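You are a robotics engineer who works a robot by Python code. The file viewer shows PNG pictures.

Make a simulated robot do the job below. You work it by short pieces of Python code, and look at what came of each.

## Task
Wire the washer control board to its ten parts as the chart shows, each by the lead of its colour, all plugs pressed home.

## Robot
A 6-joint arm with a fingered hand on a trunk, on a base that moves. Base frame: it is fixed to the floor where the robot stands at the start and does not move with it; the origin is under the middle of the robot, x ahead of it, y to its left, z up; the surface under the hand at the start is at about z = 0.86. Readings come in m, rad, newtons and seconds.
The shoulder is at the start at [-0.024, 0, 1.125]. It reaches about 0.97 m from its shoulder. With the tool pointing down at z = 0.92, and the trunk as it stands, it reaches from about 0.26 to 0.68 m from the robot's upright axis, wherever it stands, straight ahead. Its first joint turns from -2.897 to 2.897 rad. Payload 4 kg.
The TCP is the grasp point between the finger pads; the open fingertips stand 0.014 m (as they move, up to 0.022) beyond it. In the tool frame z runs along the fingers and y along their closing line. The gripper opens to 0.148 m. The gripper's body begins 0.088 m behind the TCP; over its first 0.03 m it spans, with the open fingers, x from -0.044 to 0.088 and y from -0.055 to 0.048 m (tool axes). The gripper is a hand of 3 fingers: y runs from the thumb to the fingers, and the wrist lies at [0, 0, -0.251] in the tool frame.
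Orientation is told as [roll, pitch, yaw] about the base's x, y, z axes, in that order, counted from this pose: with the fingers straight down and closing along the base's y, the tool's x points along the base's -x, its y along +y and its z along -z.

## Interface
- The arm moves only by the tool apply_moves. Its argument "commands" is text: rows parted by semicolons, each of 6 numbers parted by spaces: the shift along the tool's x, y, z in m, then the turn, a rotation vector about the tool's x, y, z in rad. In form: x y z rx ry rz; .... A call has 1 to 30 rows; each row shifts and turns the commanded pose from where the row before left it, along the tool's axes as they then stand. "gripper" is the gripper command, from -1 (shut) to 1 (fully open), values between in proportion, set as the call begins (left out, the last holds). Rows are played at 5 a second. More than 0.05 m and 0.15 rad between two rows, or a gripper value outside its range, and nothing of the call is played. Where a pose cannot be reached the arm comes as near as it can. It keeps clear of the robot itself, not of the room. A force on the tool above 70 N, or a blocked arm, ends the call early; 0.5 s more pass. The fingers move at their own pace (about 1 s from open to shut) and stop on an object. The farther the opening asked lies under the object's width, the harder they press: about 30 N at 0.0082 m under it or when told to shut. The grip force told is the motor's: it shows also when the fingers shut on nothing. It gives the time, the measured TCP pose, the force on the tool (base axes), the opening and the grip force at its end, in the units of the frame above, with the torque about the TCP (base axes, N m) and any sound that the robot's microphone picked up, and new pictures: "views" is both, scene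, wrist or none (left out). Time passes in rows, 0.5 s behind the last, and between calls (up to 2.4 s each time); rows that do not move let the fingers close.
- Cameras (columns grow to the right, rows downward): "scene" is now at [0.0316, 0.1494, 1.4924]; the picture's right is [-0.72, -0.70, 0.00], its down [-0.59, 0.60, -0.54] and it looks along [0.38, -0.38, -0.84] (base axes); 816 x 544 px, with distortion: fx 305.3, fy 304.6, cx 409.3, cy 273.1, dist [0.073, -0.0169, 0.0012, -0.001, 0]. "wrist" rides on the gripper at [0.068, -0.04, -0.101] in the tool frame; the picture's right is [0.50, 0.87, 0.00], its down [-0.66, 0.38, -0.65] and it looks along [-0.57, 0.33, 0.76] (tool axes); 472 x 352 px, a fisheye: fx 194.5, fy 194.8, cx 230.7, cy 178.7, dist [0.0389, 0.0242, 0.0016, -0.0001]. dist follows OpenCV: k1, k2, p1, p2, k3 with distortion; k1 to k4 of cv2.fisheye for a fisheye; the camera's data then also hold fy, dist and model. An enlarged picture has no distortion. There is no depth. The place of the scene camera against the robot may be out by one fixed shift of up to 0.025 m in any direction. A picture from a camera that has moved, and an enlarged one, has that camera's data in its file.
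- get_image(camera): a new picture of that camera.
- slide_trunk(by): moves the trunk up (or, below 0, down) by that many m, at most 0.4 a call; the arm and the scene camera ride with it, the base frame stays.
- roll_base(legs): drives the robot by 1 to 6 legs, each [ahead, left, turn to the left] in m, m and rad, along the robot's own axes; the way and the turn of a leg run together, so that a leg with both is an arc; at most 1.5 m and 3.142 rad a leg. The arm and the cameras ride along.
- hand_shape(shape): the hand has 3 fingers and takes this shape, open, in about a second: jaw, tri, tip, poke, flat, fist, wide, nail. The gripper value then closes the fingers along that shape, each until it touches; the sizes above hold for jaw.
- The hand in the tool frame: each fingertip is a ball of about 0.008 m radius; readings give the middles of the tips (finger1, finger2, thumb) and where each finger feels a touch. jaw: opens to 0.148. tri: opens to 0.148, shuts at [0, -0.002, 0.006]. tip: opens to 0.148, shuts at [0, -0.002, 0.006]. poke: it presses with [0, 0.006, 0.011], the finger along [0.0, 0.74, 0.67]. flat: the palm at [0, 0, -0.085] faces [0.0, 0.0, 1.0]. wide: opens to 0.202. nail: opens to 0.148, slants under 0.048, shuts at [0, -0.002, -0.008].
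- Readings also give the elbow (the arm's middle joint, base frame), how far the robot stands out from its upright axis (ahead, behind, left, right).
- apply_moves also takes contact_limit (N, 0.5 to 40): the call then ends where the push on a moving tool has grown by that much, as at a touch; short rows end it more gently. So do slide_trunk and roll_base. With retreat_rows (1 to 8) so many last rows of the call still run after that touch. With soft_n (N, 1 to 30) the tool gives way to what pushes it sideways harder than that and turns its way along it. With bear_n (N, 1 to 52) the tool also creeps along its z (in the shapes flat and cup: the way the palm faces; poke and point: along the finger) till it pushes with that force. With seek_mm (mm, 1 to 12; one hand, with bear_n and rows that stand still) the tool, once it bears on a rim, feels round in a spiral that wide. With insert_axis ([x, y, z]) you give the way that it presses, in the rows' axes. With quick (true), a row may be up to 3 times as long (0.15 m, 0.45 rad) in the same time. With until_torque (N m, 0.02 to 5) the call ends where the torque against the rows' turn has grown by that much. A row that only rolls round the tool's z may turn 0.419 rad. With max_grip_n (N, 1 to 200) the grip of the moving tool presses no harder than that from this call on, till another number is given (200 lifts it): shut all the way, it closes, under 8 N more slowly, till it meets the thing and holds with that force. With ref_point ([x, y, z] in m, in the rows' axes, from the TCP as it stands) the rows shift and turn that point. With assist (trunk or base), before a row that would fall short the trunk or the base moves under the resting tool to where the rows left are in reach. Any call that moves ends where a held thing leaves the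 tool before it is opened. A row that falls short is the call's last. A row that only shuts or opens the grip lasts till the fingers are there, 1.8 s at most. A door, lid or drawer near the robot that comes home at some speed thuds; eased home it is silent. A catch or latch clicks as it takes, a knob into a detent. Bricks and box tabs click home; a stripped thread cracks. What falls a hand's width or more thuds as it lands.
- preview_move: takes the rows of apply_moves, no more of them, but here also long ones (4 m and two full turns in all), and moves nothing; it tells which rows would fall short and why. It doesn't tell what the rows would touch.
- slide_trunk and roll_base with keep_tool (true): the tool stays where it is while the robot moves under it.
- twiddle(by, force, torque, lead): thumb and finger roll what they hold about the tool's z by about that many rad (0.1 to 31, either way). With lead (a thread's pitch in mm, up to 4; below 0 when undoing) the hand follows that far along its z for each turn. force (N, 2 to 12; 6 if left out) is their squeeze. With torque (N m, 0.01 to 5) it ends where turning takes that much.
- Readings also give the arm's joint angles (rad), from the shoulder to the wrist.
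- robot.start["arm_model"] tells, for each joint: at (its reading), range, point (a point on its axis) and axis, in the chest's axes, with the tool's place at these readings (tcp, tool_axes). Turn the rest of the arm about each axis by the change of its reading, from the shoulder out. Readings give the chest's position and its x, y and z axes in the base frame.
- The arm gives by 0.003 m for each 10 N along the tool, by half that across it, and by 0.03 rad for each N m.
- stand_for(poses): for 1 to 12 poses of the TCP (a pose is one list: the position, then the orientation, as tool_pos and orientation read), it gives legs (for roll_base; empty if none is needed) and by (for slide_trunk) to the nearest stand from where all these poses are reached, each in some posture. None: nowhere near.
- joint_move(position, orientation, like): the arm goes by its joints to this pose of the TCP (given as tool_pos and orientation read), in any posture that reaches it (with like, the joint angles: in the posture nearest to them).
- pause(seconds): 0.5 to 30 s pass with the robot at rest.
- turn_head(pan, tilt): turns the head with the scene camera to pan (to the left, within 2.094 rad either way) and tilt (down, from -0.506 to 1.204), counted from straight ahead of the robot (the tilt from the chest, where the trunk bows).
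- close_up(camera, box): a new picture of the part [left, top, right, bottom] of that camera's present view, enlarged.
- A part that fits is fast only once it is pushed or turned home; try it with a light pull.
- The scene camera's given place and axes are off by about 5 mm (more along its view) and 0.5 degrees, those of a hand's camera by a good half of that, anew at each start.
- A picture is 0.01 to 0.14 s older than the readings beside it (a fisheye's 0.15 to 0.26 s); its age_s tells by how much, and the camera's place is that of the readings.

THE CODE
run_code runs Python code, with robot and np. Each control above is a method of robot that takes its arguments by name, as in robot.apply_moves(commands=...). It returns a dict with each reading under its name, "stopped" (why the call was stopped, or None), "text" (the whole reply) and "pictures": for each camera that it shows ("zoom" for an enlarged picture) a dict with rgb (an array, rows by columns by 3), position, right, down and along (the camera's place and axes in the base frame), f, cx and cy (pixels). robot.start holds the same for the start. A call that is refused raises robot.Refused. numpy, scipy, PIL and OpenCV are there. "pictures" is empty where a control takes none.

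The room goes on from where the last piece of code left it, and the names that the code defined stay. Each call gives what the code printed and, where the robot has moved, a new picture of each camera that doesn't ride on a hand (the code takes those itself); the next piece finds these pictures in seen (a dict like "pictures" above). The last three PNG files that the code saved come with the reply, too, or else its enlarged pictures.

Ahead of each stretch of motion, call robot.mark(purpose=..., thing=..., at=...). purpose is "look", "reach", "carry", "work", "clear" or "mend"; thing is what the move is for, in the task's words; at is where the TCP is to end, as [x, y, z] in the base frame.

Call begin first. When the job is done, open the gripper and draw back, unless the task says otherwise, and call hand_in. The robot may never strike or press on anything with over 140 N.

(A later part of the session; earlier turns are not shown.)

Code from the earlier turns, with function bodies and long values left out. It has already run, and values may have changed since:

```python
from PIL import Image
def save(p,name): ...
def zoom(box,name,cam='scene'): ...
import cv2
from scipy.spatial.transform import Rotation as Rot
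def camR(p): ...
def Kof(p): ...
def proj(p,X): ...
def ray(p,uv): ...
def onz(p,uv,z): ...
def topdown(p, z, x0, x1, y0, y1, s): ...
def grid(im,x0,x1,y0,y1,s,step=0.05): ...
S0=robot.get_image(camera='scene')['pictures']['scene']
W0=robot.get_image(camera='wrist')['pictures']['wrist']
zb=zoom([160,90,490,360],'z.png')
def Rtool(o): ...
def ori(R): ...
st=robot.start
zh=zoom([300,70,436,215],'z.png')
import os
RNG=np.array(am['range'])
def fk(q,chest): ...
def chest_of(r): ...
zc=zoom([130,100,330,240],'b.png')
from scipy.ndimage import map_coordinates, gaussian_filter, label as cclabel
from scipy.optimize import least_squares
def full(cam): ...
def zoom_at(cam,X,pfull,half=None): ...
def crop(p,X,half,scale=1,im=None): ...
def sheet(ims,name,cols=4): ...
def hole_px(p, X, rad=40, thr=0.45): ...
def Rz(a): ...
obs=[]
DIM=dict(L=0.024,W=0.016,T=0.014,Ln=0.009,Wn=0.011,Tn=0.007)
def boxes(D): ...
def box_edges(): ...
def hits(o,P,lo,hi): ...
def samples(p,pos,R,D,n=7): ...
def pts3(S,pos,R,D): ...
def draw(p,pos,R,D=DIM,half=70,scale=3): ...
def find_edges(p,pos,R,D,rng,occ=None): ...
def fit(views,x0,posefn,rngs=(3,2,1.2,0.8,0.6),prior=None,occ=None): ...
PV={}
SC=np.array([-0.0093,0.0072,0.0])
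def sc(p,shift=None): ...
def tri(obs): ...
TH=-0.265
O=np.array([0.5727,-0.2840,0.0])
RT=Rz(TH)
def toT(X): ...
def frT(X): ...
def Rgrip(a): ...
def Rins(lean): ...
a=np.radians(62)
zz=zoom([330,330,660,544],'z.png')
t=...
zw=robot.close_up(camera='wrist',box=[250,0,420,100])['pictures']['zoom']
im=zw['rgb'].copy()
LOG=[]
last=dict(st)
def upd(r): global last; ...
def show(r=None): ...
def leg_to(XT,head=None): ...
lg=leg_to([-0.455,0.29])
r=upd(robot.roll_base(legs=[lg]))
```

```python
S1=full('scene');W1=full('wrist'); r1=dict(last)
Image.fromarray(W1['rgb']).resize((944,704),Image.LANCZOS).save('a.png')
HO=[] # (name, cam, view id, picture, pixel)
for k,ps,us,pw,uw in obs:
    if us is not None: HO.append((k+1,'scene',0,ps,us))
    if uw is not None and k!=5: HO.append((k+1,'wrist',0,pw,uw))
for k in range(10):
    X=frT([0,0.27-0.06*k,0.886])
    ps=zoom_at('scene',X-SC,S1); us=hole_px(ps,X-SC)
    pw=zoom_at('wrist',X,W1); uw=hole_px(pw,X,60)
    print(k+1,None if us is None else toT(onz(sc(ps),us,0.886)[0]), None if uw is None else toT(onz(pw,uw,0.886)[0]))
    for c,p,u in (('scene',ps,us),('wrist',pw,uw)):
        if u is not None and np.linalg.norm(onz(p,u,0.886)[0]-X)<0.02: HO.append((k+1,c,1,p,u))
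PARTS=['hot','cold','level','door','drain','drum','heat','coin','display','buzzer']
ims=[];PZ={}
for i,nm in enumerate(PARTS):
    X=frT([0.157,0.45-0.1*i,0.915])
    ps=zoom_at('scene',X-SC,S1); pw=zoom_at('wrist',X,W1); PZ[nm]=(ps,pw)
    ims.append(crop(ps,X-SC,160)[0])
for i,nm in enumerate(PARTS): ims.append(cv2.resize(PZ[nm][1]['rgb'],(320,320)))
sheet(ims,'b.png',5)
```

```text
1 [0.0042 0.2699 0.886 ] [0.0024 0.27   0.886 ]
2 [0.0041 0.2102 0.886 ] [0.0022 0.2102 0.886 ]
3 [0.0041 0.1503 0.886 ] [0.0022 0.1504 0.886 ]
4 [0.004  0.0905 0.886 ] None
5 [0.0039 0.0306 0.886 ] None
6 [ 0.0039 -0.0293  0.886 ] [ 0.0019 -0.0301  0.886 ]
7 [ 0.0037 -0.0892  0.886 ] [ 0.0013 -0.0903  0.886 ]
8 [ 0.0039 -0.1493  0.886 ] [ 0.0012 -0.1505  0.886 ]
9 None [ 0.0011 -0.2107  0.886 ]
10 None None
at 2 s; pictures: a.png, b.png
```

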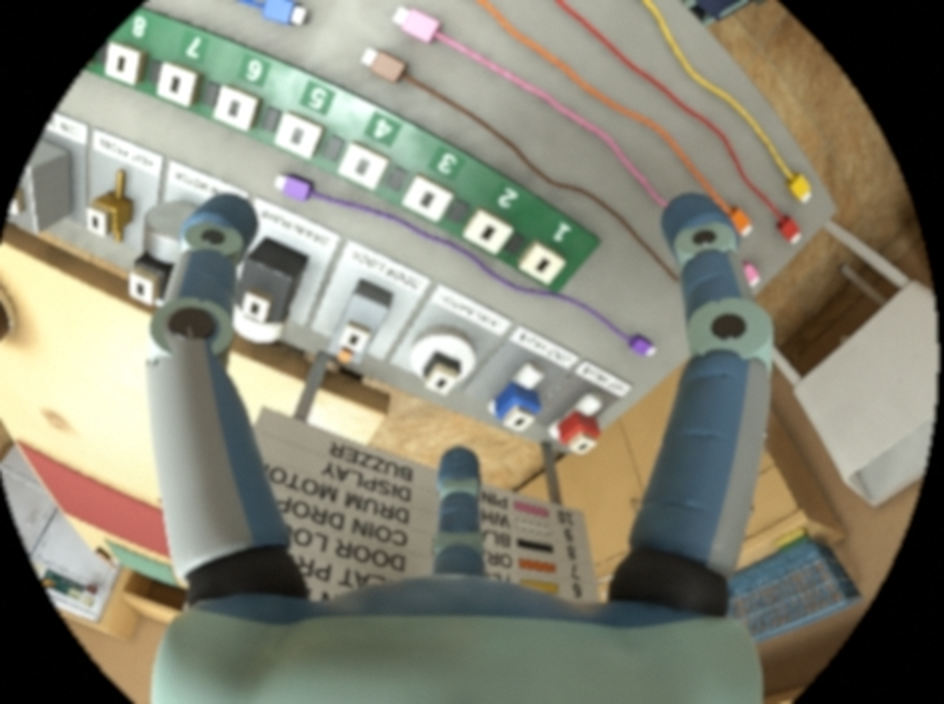

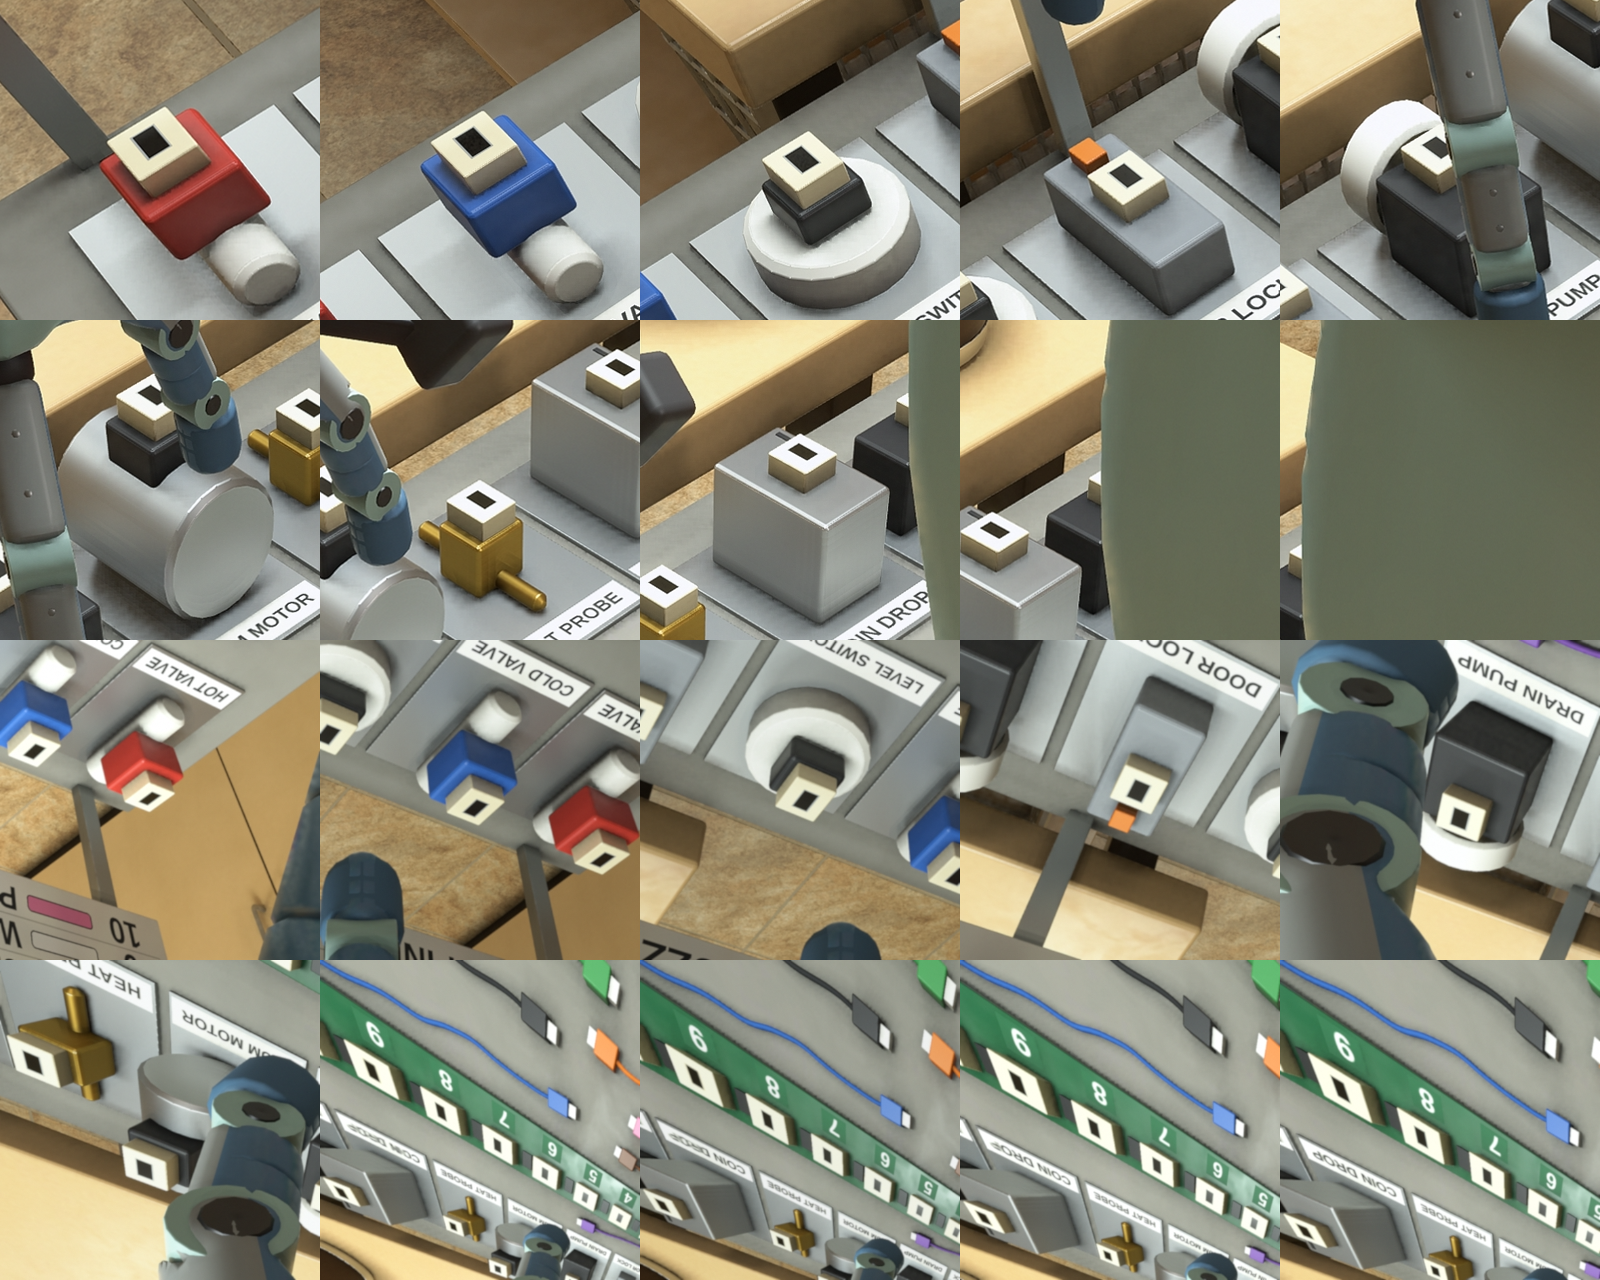

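```python
def hole_at(p,uv,rad=28):
    u,v=uv; g=p['rgb'][...,0].astype(float)
    l,t=int(max(u-rad,0)),int(max(v-rad,0)); s=g[t:int(v+rad),l:int(u+rad)]
    hi=np.percentile(s,85); lo=np.median(g[int(v)-1:int(v)+2,int(u)-1:int(u)+2])
    lab,n=cclabel(s<(hi+lo)/2); k=lab[int(v)-t,int(u)-l]
    if k==0: return None
    ys,xs=np.nonzero(lab==k)
    if xs.min()==0 or ys.min()==0 or xs.max()==s.shape[1]-1 or ys.max()==s.shape[0]-1: return None
    return np.array([xs.mean()+l,ys.mean()+t])
sp={'hot':(152,142),'cold':(476-320,142),'level':(803-640,160),'door':(1127-960,175),'heat':(480-320,498-320),'coin':(801-640,453-320)}
wp={'hot':(150,798-640),'cold':(476-320,801-640),'level':(805-640,800-640),'door':(1140-960,791-640),'drain':(1461-1280,817-640),'drum':(144,1168-960),'heat':(461-320,1234-960),'coin':(343-320,1192-960)}
for i,nm in enumerate(PARTS):
    X=frT([0.157,0.45-0.1*i,0.915]); ps,pw=PZ[nm]
    if nm in sp:
        u=hole_at(ps,proj(ps,X-SC)[0]-160+sp[nm]); print(nm,'s',u)
        if u is not None: HO.append((nm,'scene',1,ps,u))
    if nm in wp:
        if nm=='coin': pw=PZ['heat'][1]
        u=hole_at(pw,np.array(wp[nm])*472/320); print(nm,'w',u)
        if u is not None: HO.append((nm,'wrist',1,pw,u))
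for nm,us in (('level',(106,750)),('door',(370,681)),('drain',(601,566)),('heat',(1051,447)),('coin',(1252,319)),('display',(1445,284))):
    u=hole_at(zh,np.array(us)/2,18); print(nm,'zh',u)
    if u is not None: HO.append((nm,'scene',0,zh,u))
for nm,us in (('hot',(266,359)),('cold',(415,308))):
    u=hole_at(zc,np.array(us),18); print(nm,'zc',u)
    if u is not None: HO.append((nm,'scene',0,zc,u))
# plugs as points (shoulder centre) in all four views
PO=[]
for key in PV:
    ps,x,pw,xw=PV[key]
    for c,vid,p,x0 in (('scene',0,ps,x),('wrist',0,pw,np.r_[xw[:2],x[2]]),('scene',1,None,x+[0.003,0,0]),('wrist',1,None,np.r_[xw[:2],x[2]])):
        pos=np.r_[x0[:2],0.867]
        if p is None:
            pf=S1 if c=='scene' else W1; u=proj(pf,pos)[0]
            if c=='scene' and u[0]>450: continue
            if c=='wrist' and (u[1]<5 or key in(('brown','L'),('pink','L'),('orange','L'))): continue
            p=zoom_at(c,pos,pf)
        if key==('purple','R') and (c,vid)==('scene',0): continue
        xx,e=fit([p],x0,lambda x,i:(np.array([x[0],x[1],0.867]),Rz(x[2]),DIM),rngs=(4,3,2,1.2,0.8,0.8))
        if e<0.2: PO.append((key,c,vid,p,proj(p,np.r_[xx[:2],0.867])[0],xx[2]))
        else: print('bad',key,c,vid,e)
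print(len(HO),len(PO))
```

```text
hot s [393.9599 257.1803]
hot w [220.5704 233.4074]
cold s [396.2594 254.5385]
cold w [229.3424 247.7332]
level s [409.5589 276.1156]
level w [243.7496 236.6337]
door s [413.8617 290.0074]
door w [262.7014 222.2691]
drain w [264.9177 263.2592]
drum w [212.8522 308.6717]
heat s [412.31   287.0332]
heat w None
coin s [416.3089 238.5   ]
coin w [ 31.1111 342.6838]
level zh [ 52.8872 375.594 ]
door zh [183.8926 340.595 ]
drain zh [299.4336 280.8673]
heat zh [523.3402 223.8866]
coin zh [625.5747 159.0345]
display zh [721.8462 141.2692]
hot zc [265.018  359.0599]
cold zc [414.898  307.4626]
bad ('pink', 'L') wrist 0 0.20480384941684393
bad ('orange', 'L') wrist 0 0.22237272126651214
bad ('red', 'L') wrist 1 0.2250407356569807
bad ('yellow', 'L') wrist 0 0.22195606540897658
bad ('yellow', 'L') wrist 1 0.5579955791225165
bad ('brown', 'R') wrist 0 0.20271869265048234
bad ('orange', 'R') wrist 0 0.21348312681051684
bad ('red', 'R') wrist 0 0.2655428598559624
bad ('yellow', 'R') wrist 0 0.23407445048619216
bad ('blue', 'L') wrist 0 0.20673849700586874
bad ('blue', 'L') wrist 1 0.3050016029613817
bad ('black', 'L') wrist 0 0.26776575327597285
bad ('green', 'L') wrist 0 0.33342001563080104
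bad ('white', 'L') wrist 0 0.36197034500961855
54 35
at 2 s; pictures: 158_zoom.png, 159_zoom.png, 160_zoom.png
```

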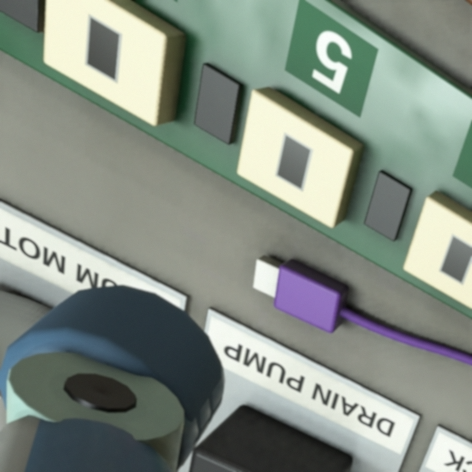

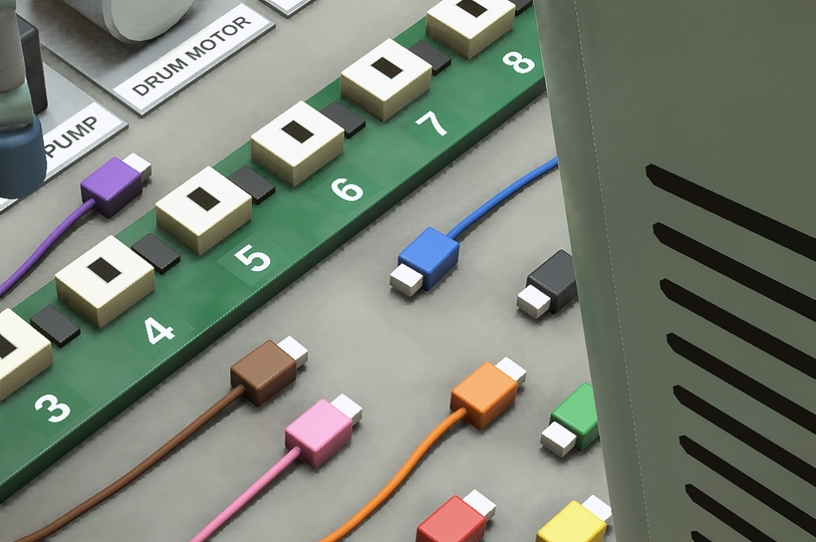

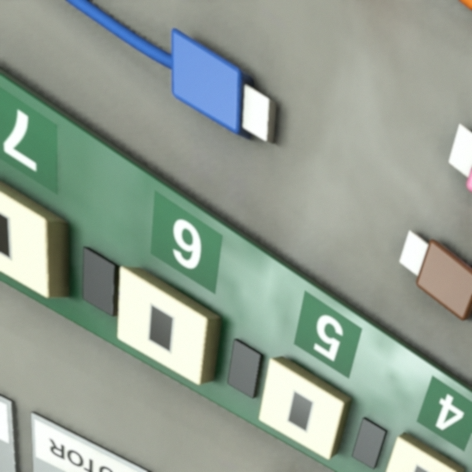

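```python
CAL={'scene':np.zeros(6),'wrist':np.zeros(6)}
def cor(p,cam=None,c=None,dpose=None):
    # camera correction in the camera's own axes
    c=CAL[cam or p['cam']] if c is None else c; R=camR(p)
    q={k:v for k,v in p.items()}; pos=p['position']+R@c[:3]; R=R@Rot.from_rotvec(c[3:]).as_matrix()
    if dpose is not None:
        Rd=Rz(dpose[2]); pos=pos+np.r_[dpose[:2],0]; R=Rd@R
    q['position']=pos;q['right'],q['down'],q['along']=R.T
    return q
pk=sorted({o[0] for o in PO}); pn=[n for n in PARTS if sum(o[0]==n for o in HO)>=1]
def unpack(x):
    b=x[12:17]; zp=x[17]; dp=x[18:21]; parts=x[21:21+3*len(pn)].reshape(-1,3); pl=x[21+3*len(pn):].reshape(-1,2)
    return b,zp,dp,parts,pl
def resid(x,verbose=False):
    b,zp,dp,parts,pl=unpack(x); o=[]
    for ob in HO+PO:
        nm,c,vid,p,u=ob[:5]
        if isinstance(nm,int): X=np.array([b[0],b[1],b[2]])+Rz(b[3])[:,1]*b[4]*(5.5-nm)
        elif isinstance(nm,str): X=parts[pn.index(nm)]
        else: X=np.r_[pl[pk.index(nm)],zp]
        q=cor(p,c,x[:6] if c=='scene' else x[6:12],dp if vid==1 else None)
        v=ray(q,u)[0]; d=X-q['position']; e=(d-v*(d@v))/0.0003; o.append(e)
        if verbose and np.linalg.norm(e)>2.5: print(nm,c,vid,np.linalg.norm(e)*0.3)
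    o.append(x[:3]/0.015);o.append(x[3:6]/0.009);o.append(x[6:9]/0.003);o.append(x[9:12]/0.005);o.append(dp/[0.0005,0.0005,0.002])
    o.append([(b[4]-0.06)/0.0003]); T=np.array([toT(p) for p in parts]); o.append((T[:,0]-T[:,0].mean())/0.003); o.append((T[:,1]-[0.45-0.1*PARTS.index(n) for n in pn])/0.003)
    return np.concatenate(o)
x0=np.r_[np.zeros(12),O[0],O[1],0.886,TH,0.06,0.867,np.zeros(3),np.concatenate([frT([0.157,0.45-0.1*PARTS.index(n),0.915]) for n in pn]),np.concatenate([PV[k][3][:2] for k in pk])]
s=least_squares(resid,x0,loss='soft_l1',x_scale=1e-3); x=s.x; resid(x,True)
cov=np.linalg.inv(s.jac.T@s.jac); sd=np.sqrt(np.diag(cov))
b,zp_,dp,parts,pl=unpack(x); print('cal',x[:6],x[6:12],'\nsd',sd[:18]); print(b,zp_,dp,np.sqrt(np.mean(s.fun**2)))
CAL['scene']=x[:6].copy();CAL['wrist']=x[6:12].copy(); TH=b[3];RT=Rz(TH);O=np.array([b[0],b[1],0])
SOCK={k:frT([0,b[4]*(5.5-k),b[2]]) for k in range(1,11)}
for n,p in zip(pn,parts): SOCK[n]=p.copy(); print(n,toT(p))
PLUG={}
for k,p in zip(pk,pl):
    yaw=np.median([o[5] for o in PO if o[0]==k]); PLUG[k]=np.r_[p,zp_,yaw]; print(k,toT(PLUG[k][:3]),round(yaw-TH,3))
```

```text
4 scene 0 0.7817069421695004
6 scene 0 0.8726121837326902
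9 wrist 0 0.7734800626529224
10 wrist 0 1.0910407701409623
7 wrist 1 0.8306298132078265
8 wrist 1 0.899028837861567
9 wrist 1 0.9652678784162408
coin scene 1 1.0597243368070526
coin wrist 1 0.7515781463095933
hot scene 0 0.9073472413266614
('purple', 'L') wrist 1 1.0231873826740512
('red', 'L') wrist 0 0.7511435985587013
('brown', 'R') scene 0 0.7920221484872096
('pink', 'R') scene 0 1.15079701039394
('pink', 'R') wrist 0 0.8563567163148145
cal [ 0.0192  0.0076 -0.0128 -0.0044 -0.0172 -0.0017] [-0.0014 -0.0015 -0.0012 -0.0043  0.0035 -0.001 ] 
sd [0.0036 0.0029 0.0035 0.0015 0.002  0.0028 0.0017 0.0029 0.0029 0.0016 0.0026 0.0026 0.0021 0.0011 0.0035 0.0034 0.0002 0.0035]
[ 0.574  -0.2848  0.8859 -0.2676  0.0599] 0.8653376834969271 [-0.0002  0.0002 -0.0043] 0.9689315359140637
hot [0.156  0.452  0.9253]
cold [0.1554 0.351  0.9256]
level [0.155  0.2504 0.9154]
door [0.1547 0.15   0.9066]
drain [0.1523 0.0501 0.9244]
drum [ 0.1531 -0.051   0.9611]
heat [ 0.1533 -0.149   0.9053]
coin [ 0.1501 -0.2466  0.9337]
display [ 0.1551 -0.3491  0.9161]
('black', 'L') [-0.1331 -0.0493  0.8653] 1.574
('blue', 'L') [-0.0846 -0.0181  0.8653] 1.665
('brown', 'L') [-0.0624  0.4877  0.8653] 1.528
('brown', 'R') [-0.0786  0.0581  0.8653] -1.603
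('green', 'L') [-0.1907  0.0015  0.8653] 1.604
('orange', 'L') [-0.1538  0.4294  0.8653] 1.569
('orange', 'R') [-0.153  -0.001   0.8653] -1.571
('pink', 'L') [-0.1235  0.4946  0.8653] 1.577
('pink', 'R') [-0.1177  0.0651  0.8653] -1.556
('purple', 'L') [0.0231 0.4578 0.8653] 1.621
('purple', 'R') [0.0512 0.0295 0.8653] -1.497
('red', 'L') [-0.1919  0.4928  0.8653] 1.57
('red', 'R') [-0.191   0.0621  0.8653] -1.571
('white', 'L') [-0.2271 -0.0257  0.8653] 1.563
('yellow', 'L') [-0.2283  0.46    0.8653] 1.571
('yellow', 'R') [-0.2267  0.0291  0.8653] -1.571
at 2 s; pictures: none, as the robot has not moved
```

```python
from scipy.spatial.transform import Slerp
from scipy.interpolate import PchipInterpolator
def pose(r=None):
    r=r or last; return np.array(r['tool_pos']),Rtool(r['orientation'])
def ik(P,R,q0,chest):
    idx=[0,1,3,4,5,6]
    def f(v):
        q=np.zeros(7);q[idx]=v; p,Rr,_=fk(q,chest); return np.r_[p-P,0.3*Rot.from_matrix(Rr@R.T).as_rotvec()]
    s=least_squares(f,np.clip(np.array(q0)[idx],RNG[idx,0]+1e-3,RNG[idx,1]-1e-3),bounds=(RNG[idx,0],RNG[idx,1]),max_nfev=40); q=np.zeros(7);q[idx]=s.x
    return q,np.linalg.norm(s.fun)
def path(way,start=None,v=0.04,w=0.12,ease=True,ref=np.zeros(3),nmin=1):
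    # smooth path of the tool point `ref` through the way poses
    Ps=[start or pose()]+list(way); X=np.array([P+R@ref for P,R in Ps]); Rs=Rot.from_matrix([R for P,R in Ps])
    seg=[max(np.linalg.norm(X[i+1]-X[i])/v,(Rs[i].inv()*Rs[i+1]).magnitude()/w,1e-3) for i in range(len(Ps)-1)]
    s=np.r_[0,np.cumsum(seg)]; fx=PchipInterpolator(s,X); sl=Slerp(s,Rs)
    n=max(int(np.ceil(s[-1]))+(2 if ease and s[-1]>1.5 else 0),nmin)
    while True:
        wt=np.ones(n)
        if ease and n>=4: wt[0]=wt[-1]=0.35; wt[1]=wt[-2]=0.75
        t=np.minimum(np.cumsum(wt)/wt.sum()*s[-1],s[-1]); out=[(fx(k)-sl(k).as_matrix()@ref,sl(k).as_matrix()) for k in t]
        A=[Ps[0]]+out
        if all(np.linalg.norm(A[i+1][0]-A[i][0])<0.049 and Rot.from_matrix(A[i][1].T@A[i+1][1]).magnitude()<0.148 for i in range(n)): return out
        n+=1
def rows(poses,start=None):
    P,R=start or pose(); o=[]
    for P2,R2 in poses:
        o.append(' '.join('%.5f'%v for v in np.r_[R.T@(P2-P),Rot.from_matrix(R.T@R2).as_rotvec()])); P,R=P2,R2
    return o
def check(poses,verbose=True,q=None,ch=None):
    q=np.array(last['joint angles']) if q is None else q; ch=ch or chest_of(last); Q=[q];E=[]
    for P,R in poses: q,e=ik(P,R,q,ch); Q.append(q);E.append(e)
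    Q=np.array(Q)
    if verbose: print('n',len(poses),'ikerr %.4f'%max(E),'max dq',abs(np.diff(Q,axis=0)).max(0).round(2),'end q',Q[-1].round(2),'min|q6| %.2f'%abs(Q[:,5]).min())
    return Q,max(E)
def preview(poses):
    R_=rows(poses); 
    if len(R_)>30: R_=rows(poses[1::2]+poses[-1:])
    r=robot.preview_move(commands='; '.join(R_)); print('preview:',r['text']); return r
def run(poses,**kw):
    R_=rows(poses)
    for i in range(0,len(R_),30):
        r=upd(robot.apply_moves(commands='; '.join(R_[i:i+30]),**kw))
        if r['stopped']: break
    show(r); return r
def mark(purpose,thing,P): robot.mark(purpose=purpose,thing=thing,at=[round(float(v),4) for v in P])
def gval(r_): return float((r_-0.008)/0.074*2-1)
GT=np.array([0,0.0098,0.006])
def grasp_pose(pl,a,gp=(-0.018,0,0.003),roll=0):
    Rp=Rz(pl[3]); R=Rp@Rgrip(a); P=pl[:3]+Rp@np.array(gp)-R@GT
    return P,R@Rz(roll)
a=np.radians(58)
Pg,Rg=grasp_pose(PLUG[('purple','R')],a)
Ph=Pg+np.array([0,0,0.055])
pp=path([(Ph,Rg)]); check(pp); preview(pp)
print([ (toT(P).round(3)) for P,R in pp])
```

```text
n 11 ikerr 0.0000 max dq [0.04 0.09 0.   0.03 0.18 0.07 0.17] end q [ 0.08  0.72  0.    1.74 -1.36  1.02 -0.65] min|q6| 0.85
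preview: every row is in reach
fingertips at the last pose, as now bent (base frame): [[0.568, -0.223, 0.896], [0.707, -0.25, 0.896], [0.625, -0.3, 1.0]]
[array([-0.029,  0.159,  1.096]), array([-0.023,  0.149,  1.082]), array([-0.014,  0.137,  1.064]), array([-0.005,  0.124,  1.046]), array([0.004, 0.112, 1.028]), array([0.013, 0.099, 1.009]), array([0.022, 0.086, 0.991]), array([0.031, 0.074, 0.973]), array([0.04 , 0.061, 0.955]), array([0.047, 0.052, 0.941]), array([0.05 , 0.047, 0.935])]
at 2 s; pictures: scene
```

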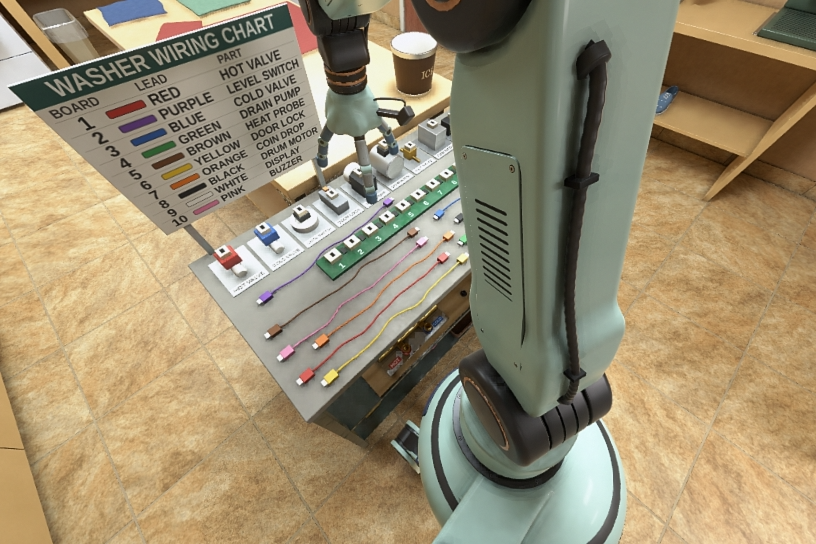

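```python
mark('reach','purple lead',Pg)
Ph=Pg+np.array([0,0,0.06])
r=run(path([(Ph,Rg)]),gripper=gval(0.029))
print(np.array(r['tool_pos'])-Ph, Rot.from_matrix(pose()[1]@Rg.T).as_rotvec(), r['chest position'])
S=full('scene');W=full('wrist')
Image.fromarray(W['rgb']).resize((944,704),Image.LANCZOS).save('a.png')
p=zoom_at('scene',Ph-SC+Rg[:,2]*-0.03,S); Image.fromarray(p['rgb']).resize((1632,1088),Image.LANCZOS).save('b.png')
```

```text
t 4.9 stop None T [0.0504 0.0465 0.939 ] F [0.1, -0.1, 0.1] M [-0.04, -0.03, -0.01] gap 0.0409 gf 0.1
    {'fingertips': [[0.0257, 0.0141, 0.0052], [-0.0252, 0.0143, 0.0064], [0.0, -0.0288, 0.0064]], 'joint angles': [0.077, 0.712, 0.0, 1.74, -1.351, 1.025, -0.66], "joints allow a turn about the tool's z of": [3.665, -2.269]}
[ 0.0002 -0.0009 -0.0008] [-0.0007  0.0001  0.0024] [0.1553, 0.134, 1.1293]
at 5 s; pictures: scene, a.png, b.png
```

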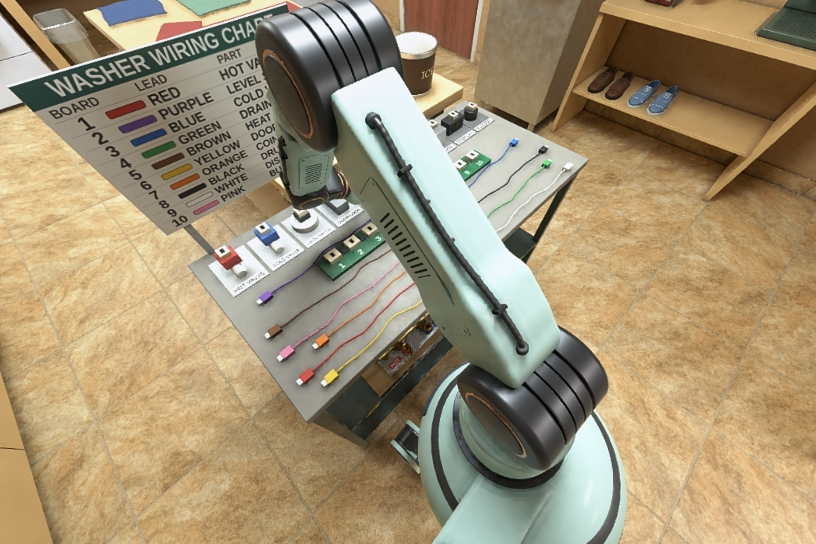

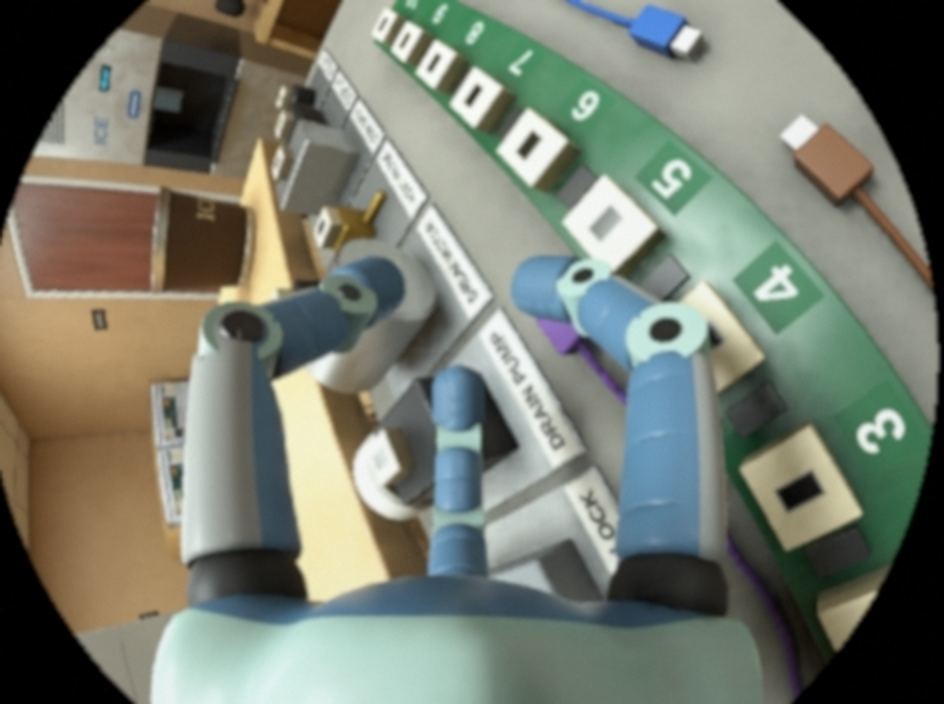

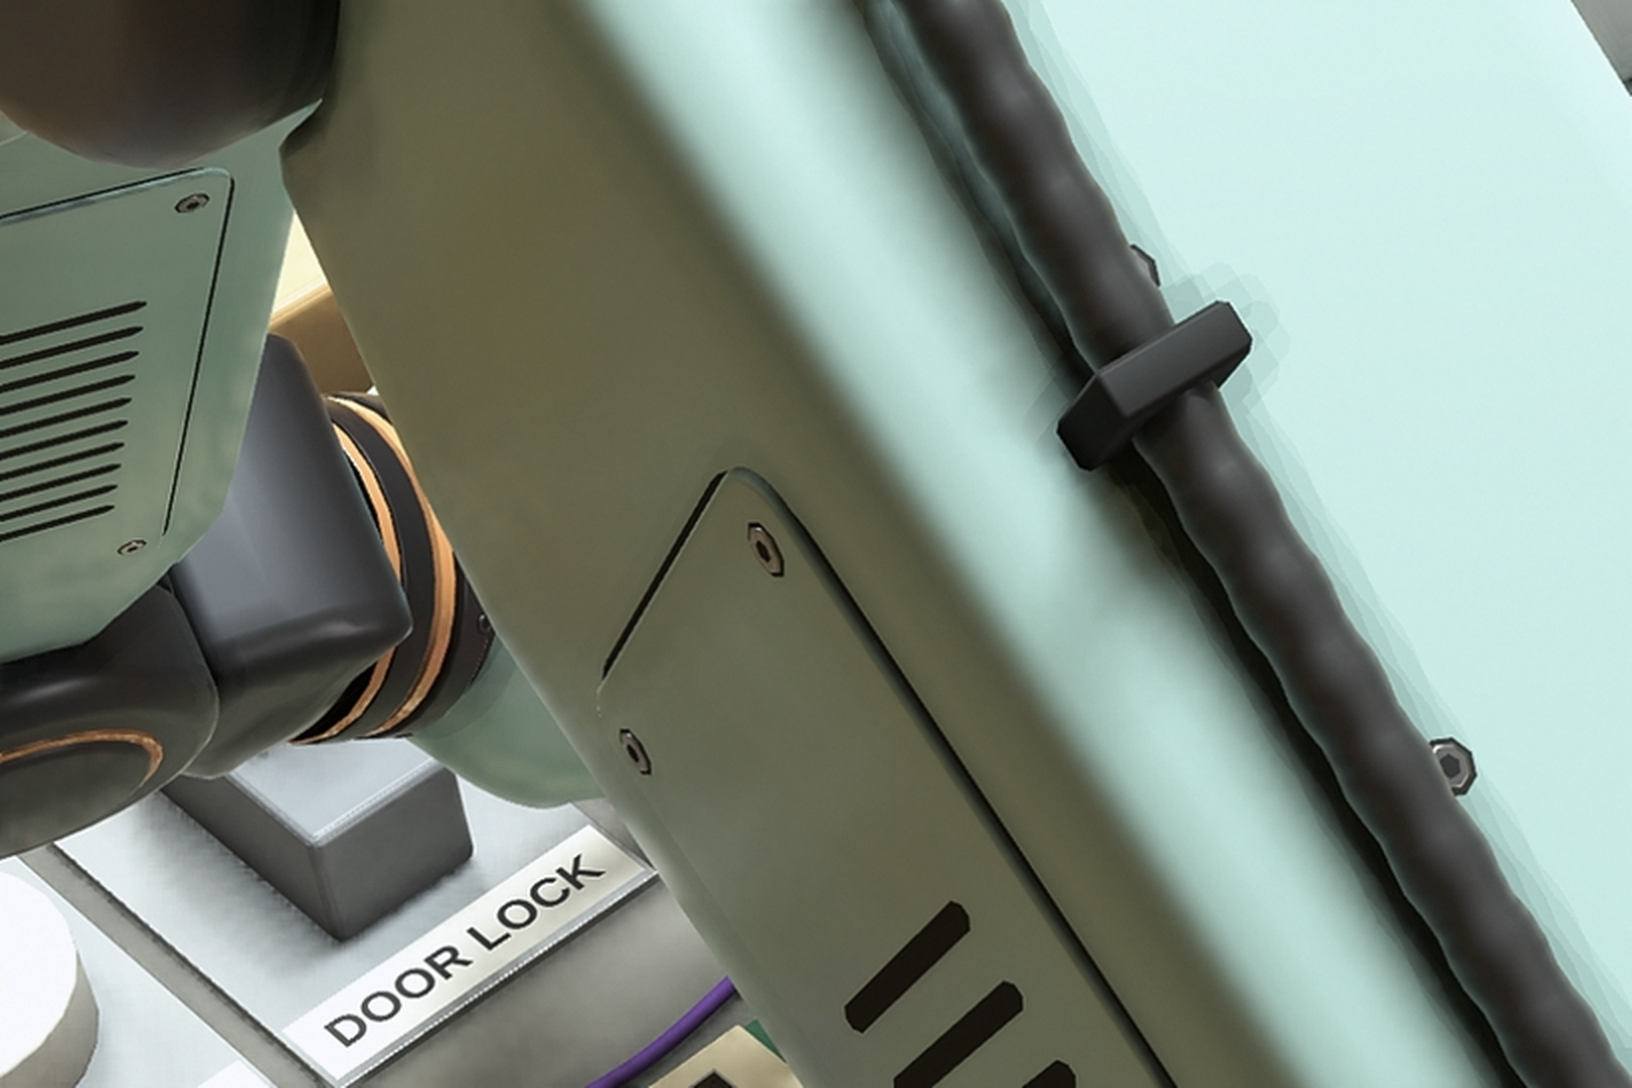

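```python
def zoomc(cam,X,pfull,half=None):
    return cor(zoom_at(cam,X,cor(pfull,cam),half))
S2=S
# right end plugs
ims=[]
pz=cor(dict(robot.close_up(camera='scene',box=[430,100,600,213])['pictures']['zoom'],cam='scene')); Image.fromarray(pz['rgb']).resize((1632,1085),Image.LANCZOS).save('b.png'); PZR=pz
zw=cor(dict(robot.close_up(camera='wrist',box=[240,100,380,310])['pictures']['zoom'],cam='wrist'))
P,R=pose()
def sideview(p,P,R,ang,off,s=0.0001):
    er=np.array([np.cos(ang),np.sin(ang),0]); et=np.array([np.sin(ang),-np.cos(ang),0])
    rr=np.arange(0,0.09,s); zz=np.arange(-0.1,0.03,s); Z,Rr=np.meshgrid(zz,rr,indexing='ij')
    X=Rr[...,None]*er+Z[...,None]*np.array([0,0,1.])+et*off
    uv=proj(p,P+X.reshape(-1,3)@R.T).reshape(Z.shape+(2,)).astype(np.float32)
    im=cv2.remap(p['rgb'],uv[...,0],uv[...,1],cv2.INTER_CUBIC)
    for k in range(0,im.shape[1],100): cv2.line(im,(k,0),(k,im.shape[0]),(255,255,0),1); cv2.putText(im,'%d'%(k//10),(k+2,14),0,0.5,(255,0,0),1)
    for k in range(0,im.shape[0],100): cv2.line(im,(0,k),(im.shape[1],k),(255,255,0),1); cv2.putText(im,'%d'%(k//10-100),(2,k+28),0,0.5,(255,0,0),1)
    return im
sheet([sideview(zw,P,R,np.radians(30),0.0),sideview(zw,P,R,np.radians(30),0.009)],'a.png',2)
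Image.fromarray(zw['rgb']).resize((944,944),Image.LANCZOS).save('c.png')
```

```text
at 5 s; pictures: b.png, a.png, c.png
```

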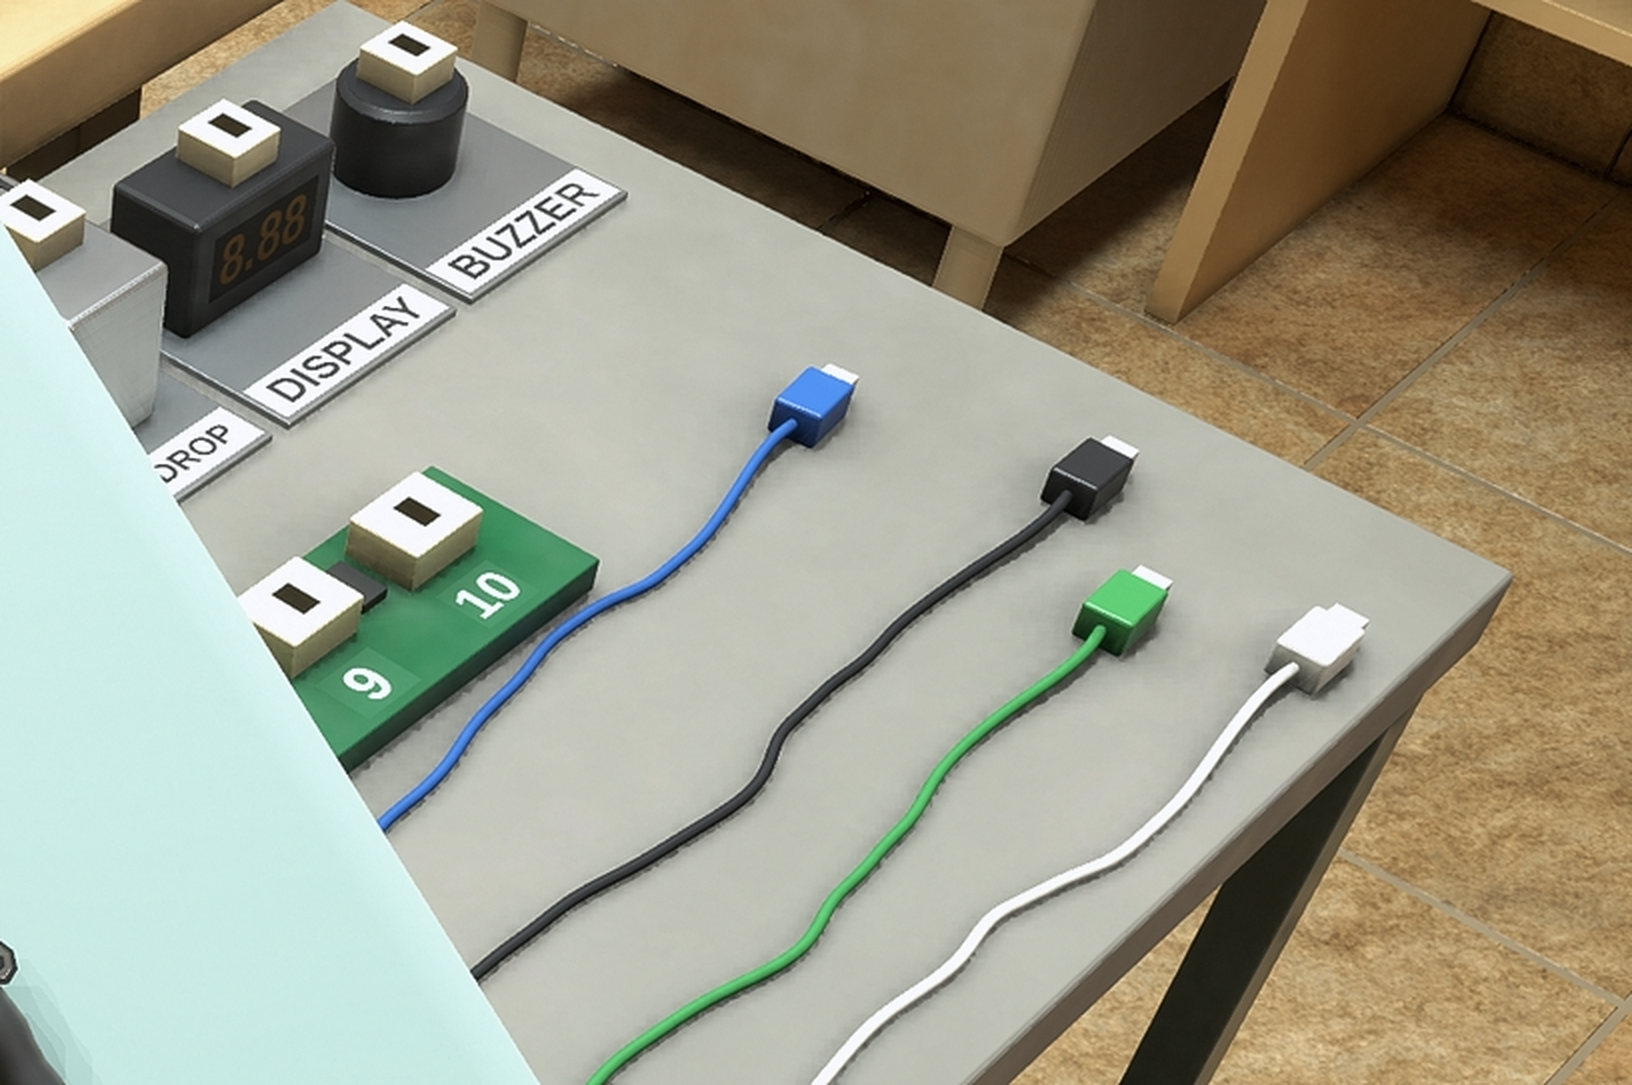

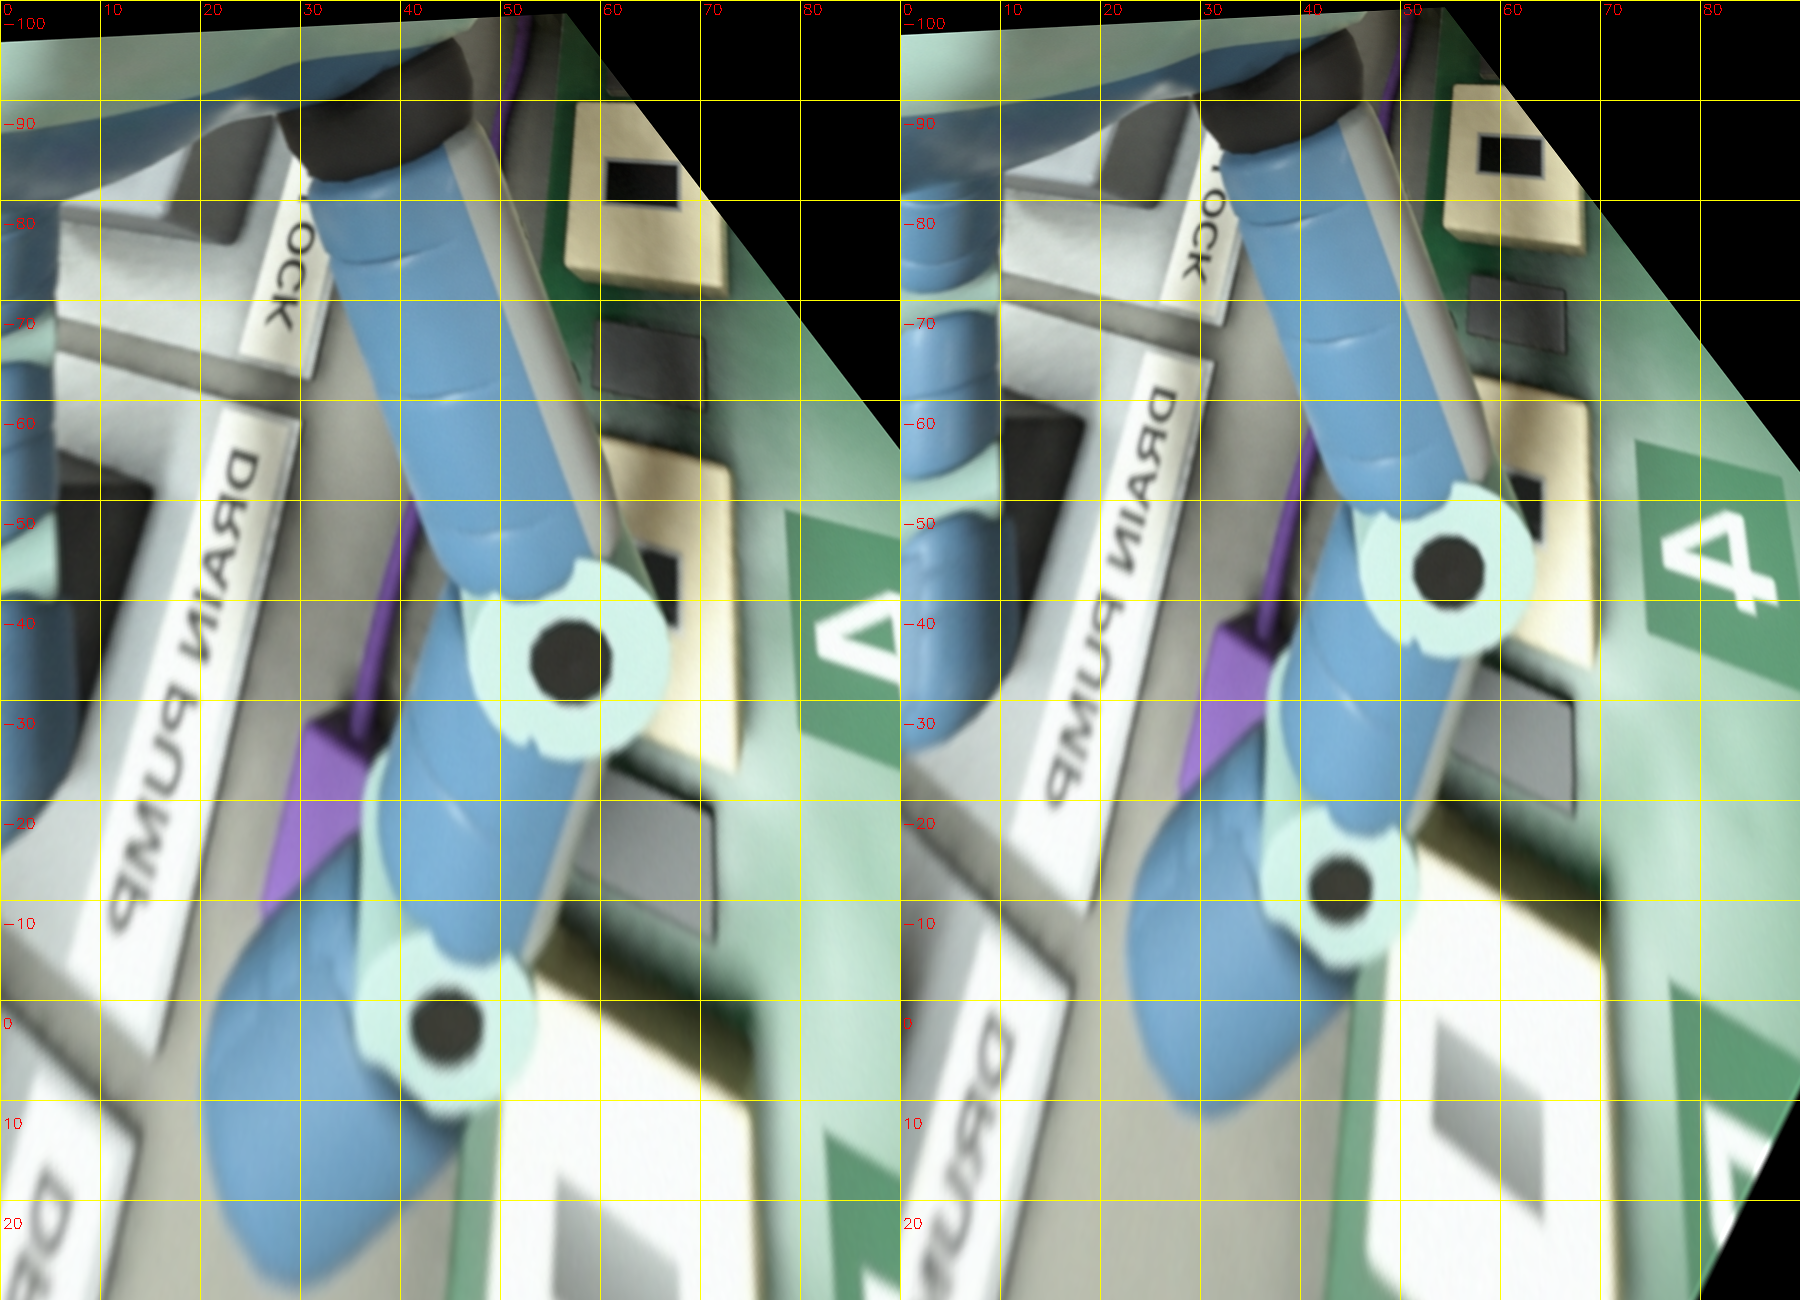

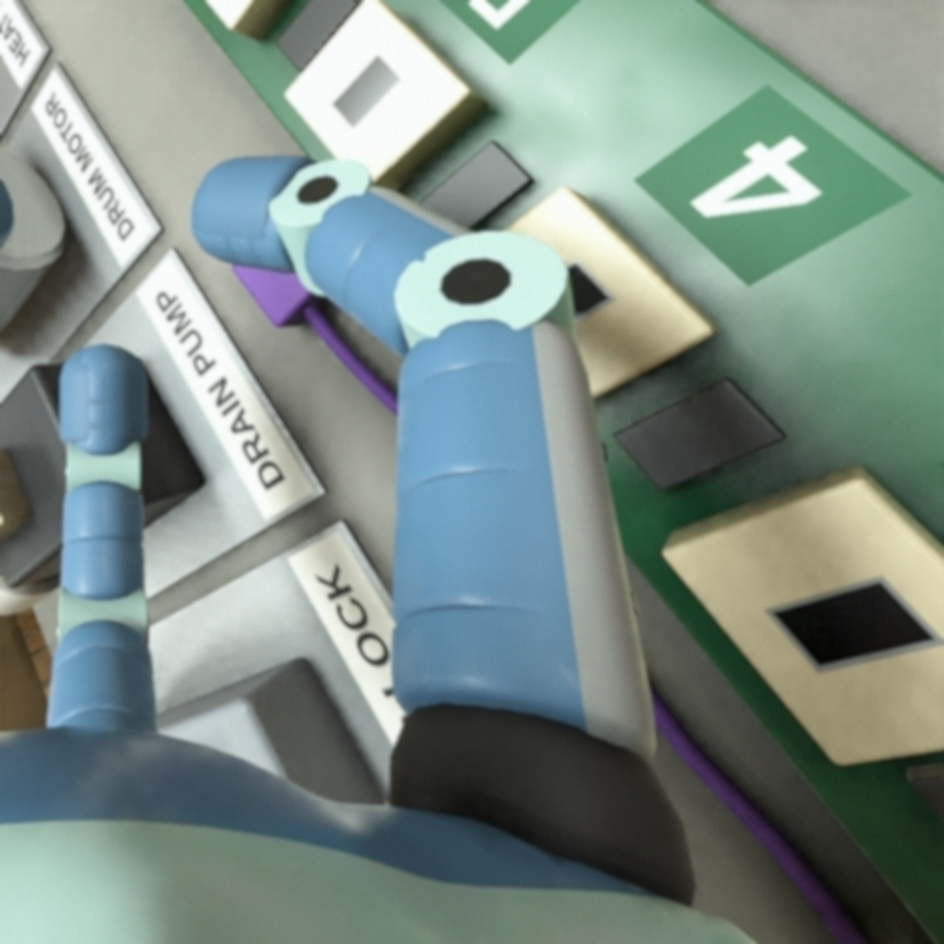

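```python
ZP=0.8653
def flat(x,i=0): return (np.array([x[0],x[1],ZP]),Rz(x[2]),DIM)
ims=[]
for col,uv in (('blue',(812,405)),('black',(1087,478)),('green',(1120,610)),('white',(1312,650))):
    c=onz(PZR,np.array(uv)/2,ZP)[0]; p=zoomc('scene',c,S2); best=None
    for dy in (-0.3,0,0.3):
        yaw=TH-np.pi/2+dy; pos=c+Rz(yaw)[:,0]*0.012
        x,e=fit([p],[pos[0],pos[1],yaw],flat)
        if best is None or e<best[1]: best=(x,e)
    x,e=best; PLUG[(col,'R')]=np.r_[x[:2],ZP,x[2]]; print(col,toT(PLUG[(col,'R')][:3]),x[2]-TH,e); ims.append(draw(p,*flat(x)[:2],half=60))
for nm,uv in (('buzzer',(407,46)),('display',(229,126)),('coin',(32,208))):
    v=ray(PZR,np.array(uv)/2)[0]; o=toT(PZR['position']); vT=v@RT; t=(0.154-o[0])/vT[0]; print(nm,o+t*vT)
    if nm=='buzzer': SOCK[nm]=frT(o+t*vT)
sheet(ims,'a.png',4)
c0,c1,cw=cor(S0,'scene'),cor(S1,'scene'),cor(W1,'wrist')
print('chart BL',*[toT(tri([(c0,(151,168)),(c1,(166,234))])[0])], 'BR',toT(tri([(c0,(312,122)),(cw,(263/2,408/2))])[0]),'TL',toT(tri([(c0,(18,13)),(c1,(9,85))])[0]))
print('BL2',toT(tri([(c1,(166,234)),(cw,(590/2,513/2))])[0]))
print('poles feet',toT(onz(c1,(211,254),0.859)[0]),toT(onz(c1,(323,184),0.859)[0]))
def topT(p,z,X0,X1,Y0,Y1,s):
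    xs=np.arange(X1,X0,-s); ys=np.arange(Y1,Y0,-s); X,Y=np.meshgrid(xs,ys,indexing='ij')
    P=O+np.stack([X.ravel(),Y.ravel(),np.full(X.size,z)],1)@RT.T
    uv=proj(p,P).reshape(X.shape+(2,)).astype(np.float32); uv[(((P-p['position'])@p['along'])<0.005).reshape(X.shape)]=-10
    return grid(cv2.remap(p['rgb'],uv[...,0],uv[...,1],cv2.INTER_CUBIC),X0,X1,Y0,Y1,s)
Image.fromarray(topT(cor(zb,'scene'),0.861,-0.27,0.26,-0.35,0.55,0.0006)).save('b.png')
```

```text
blue [-0.0404 -0.4379  0.8653] -1.4665970718557042 0.09147225051194408
black [-0.1292 -0.4701  0.8653] -1.5580549228578267 0.09958442086010122
green [-0.1725 -0.4199  0.8653] -1.4762130629613586 0.1127286129922657
white [-0.2275 -0.4472  0.8653] -1.5594279865672427 0.15025333756560819
buzzer [ 0.154  -0.4389  0.9071]
display [ 0.154  -0.3418  0.9187]
coin [ 0.154  -0.2433  0.9328]
chart BL [0.245  0.5158 0.962 ] BR [0.2298 0.0922 0.9693] TL [0.2475 0.5098 1.2706]
BL2 [0.2177 0.5137 0.9787]
poles feet [0.2362 0.4801 0.859 ] [0.2519 0.1261 0.859 ]
at 5 s; pictures: a.png, b.png
```

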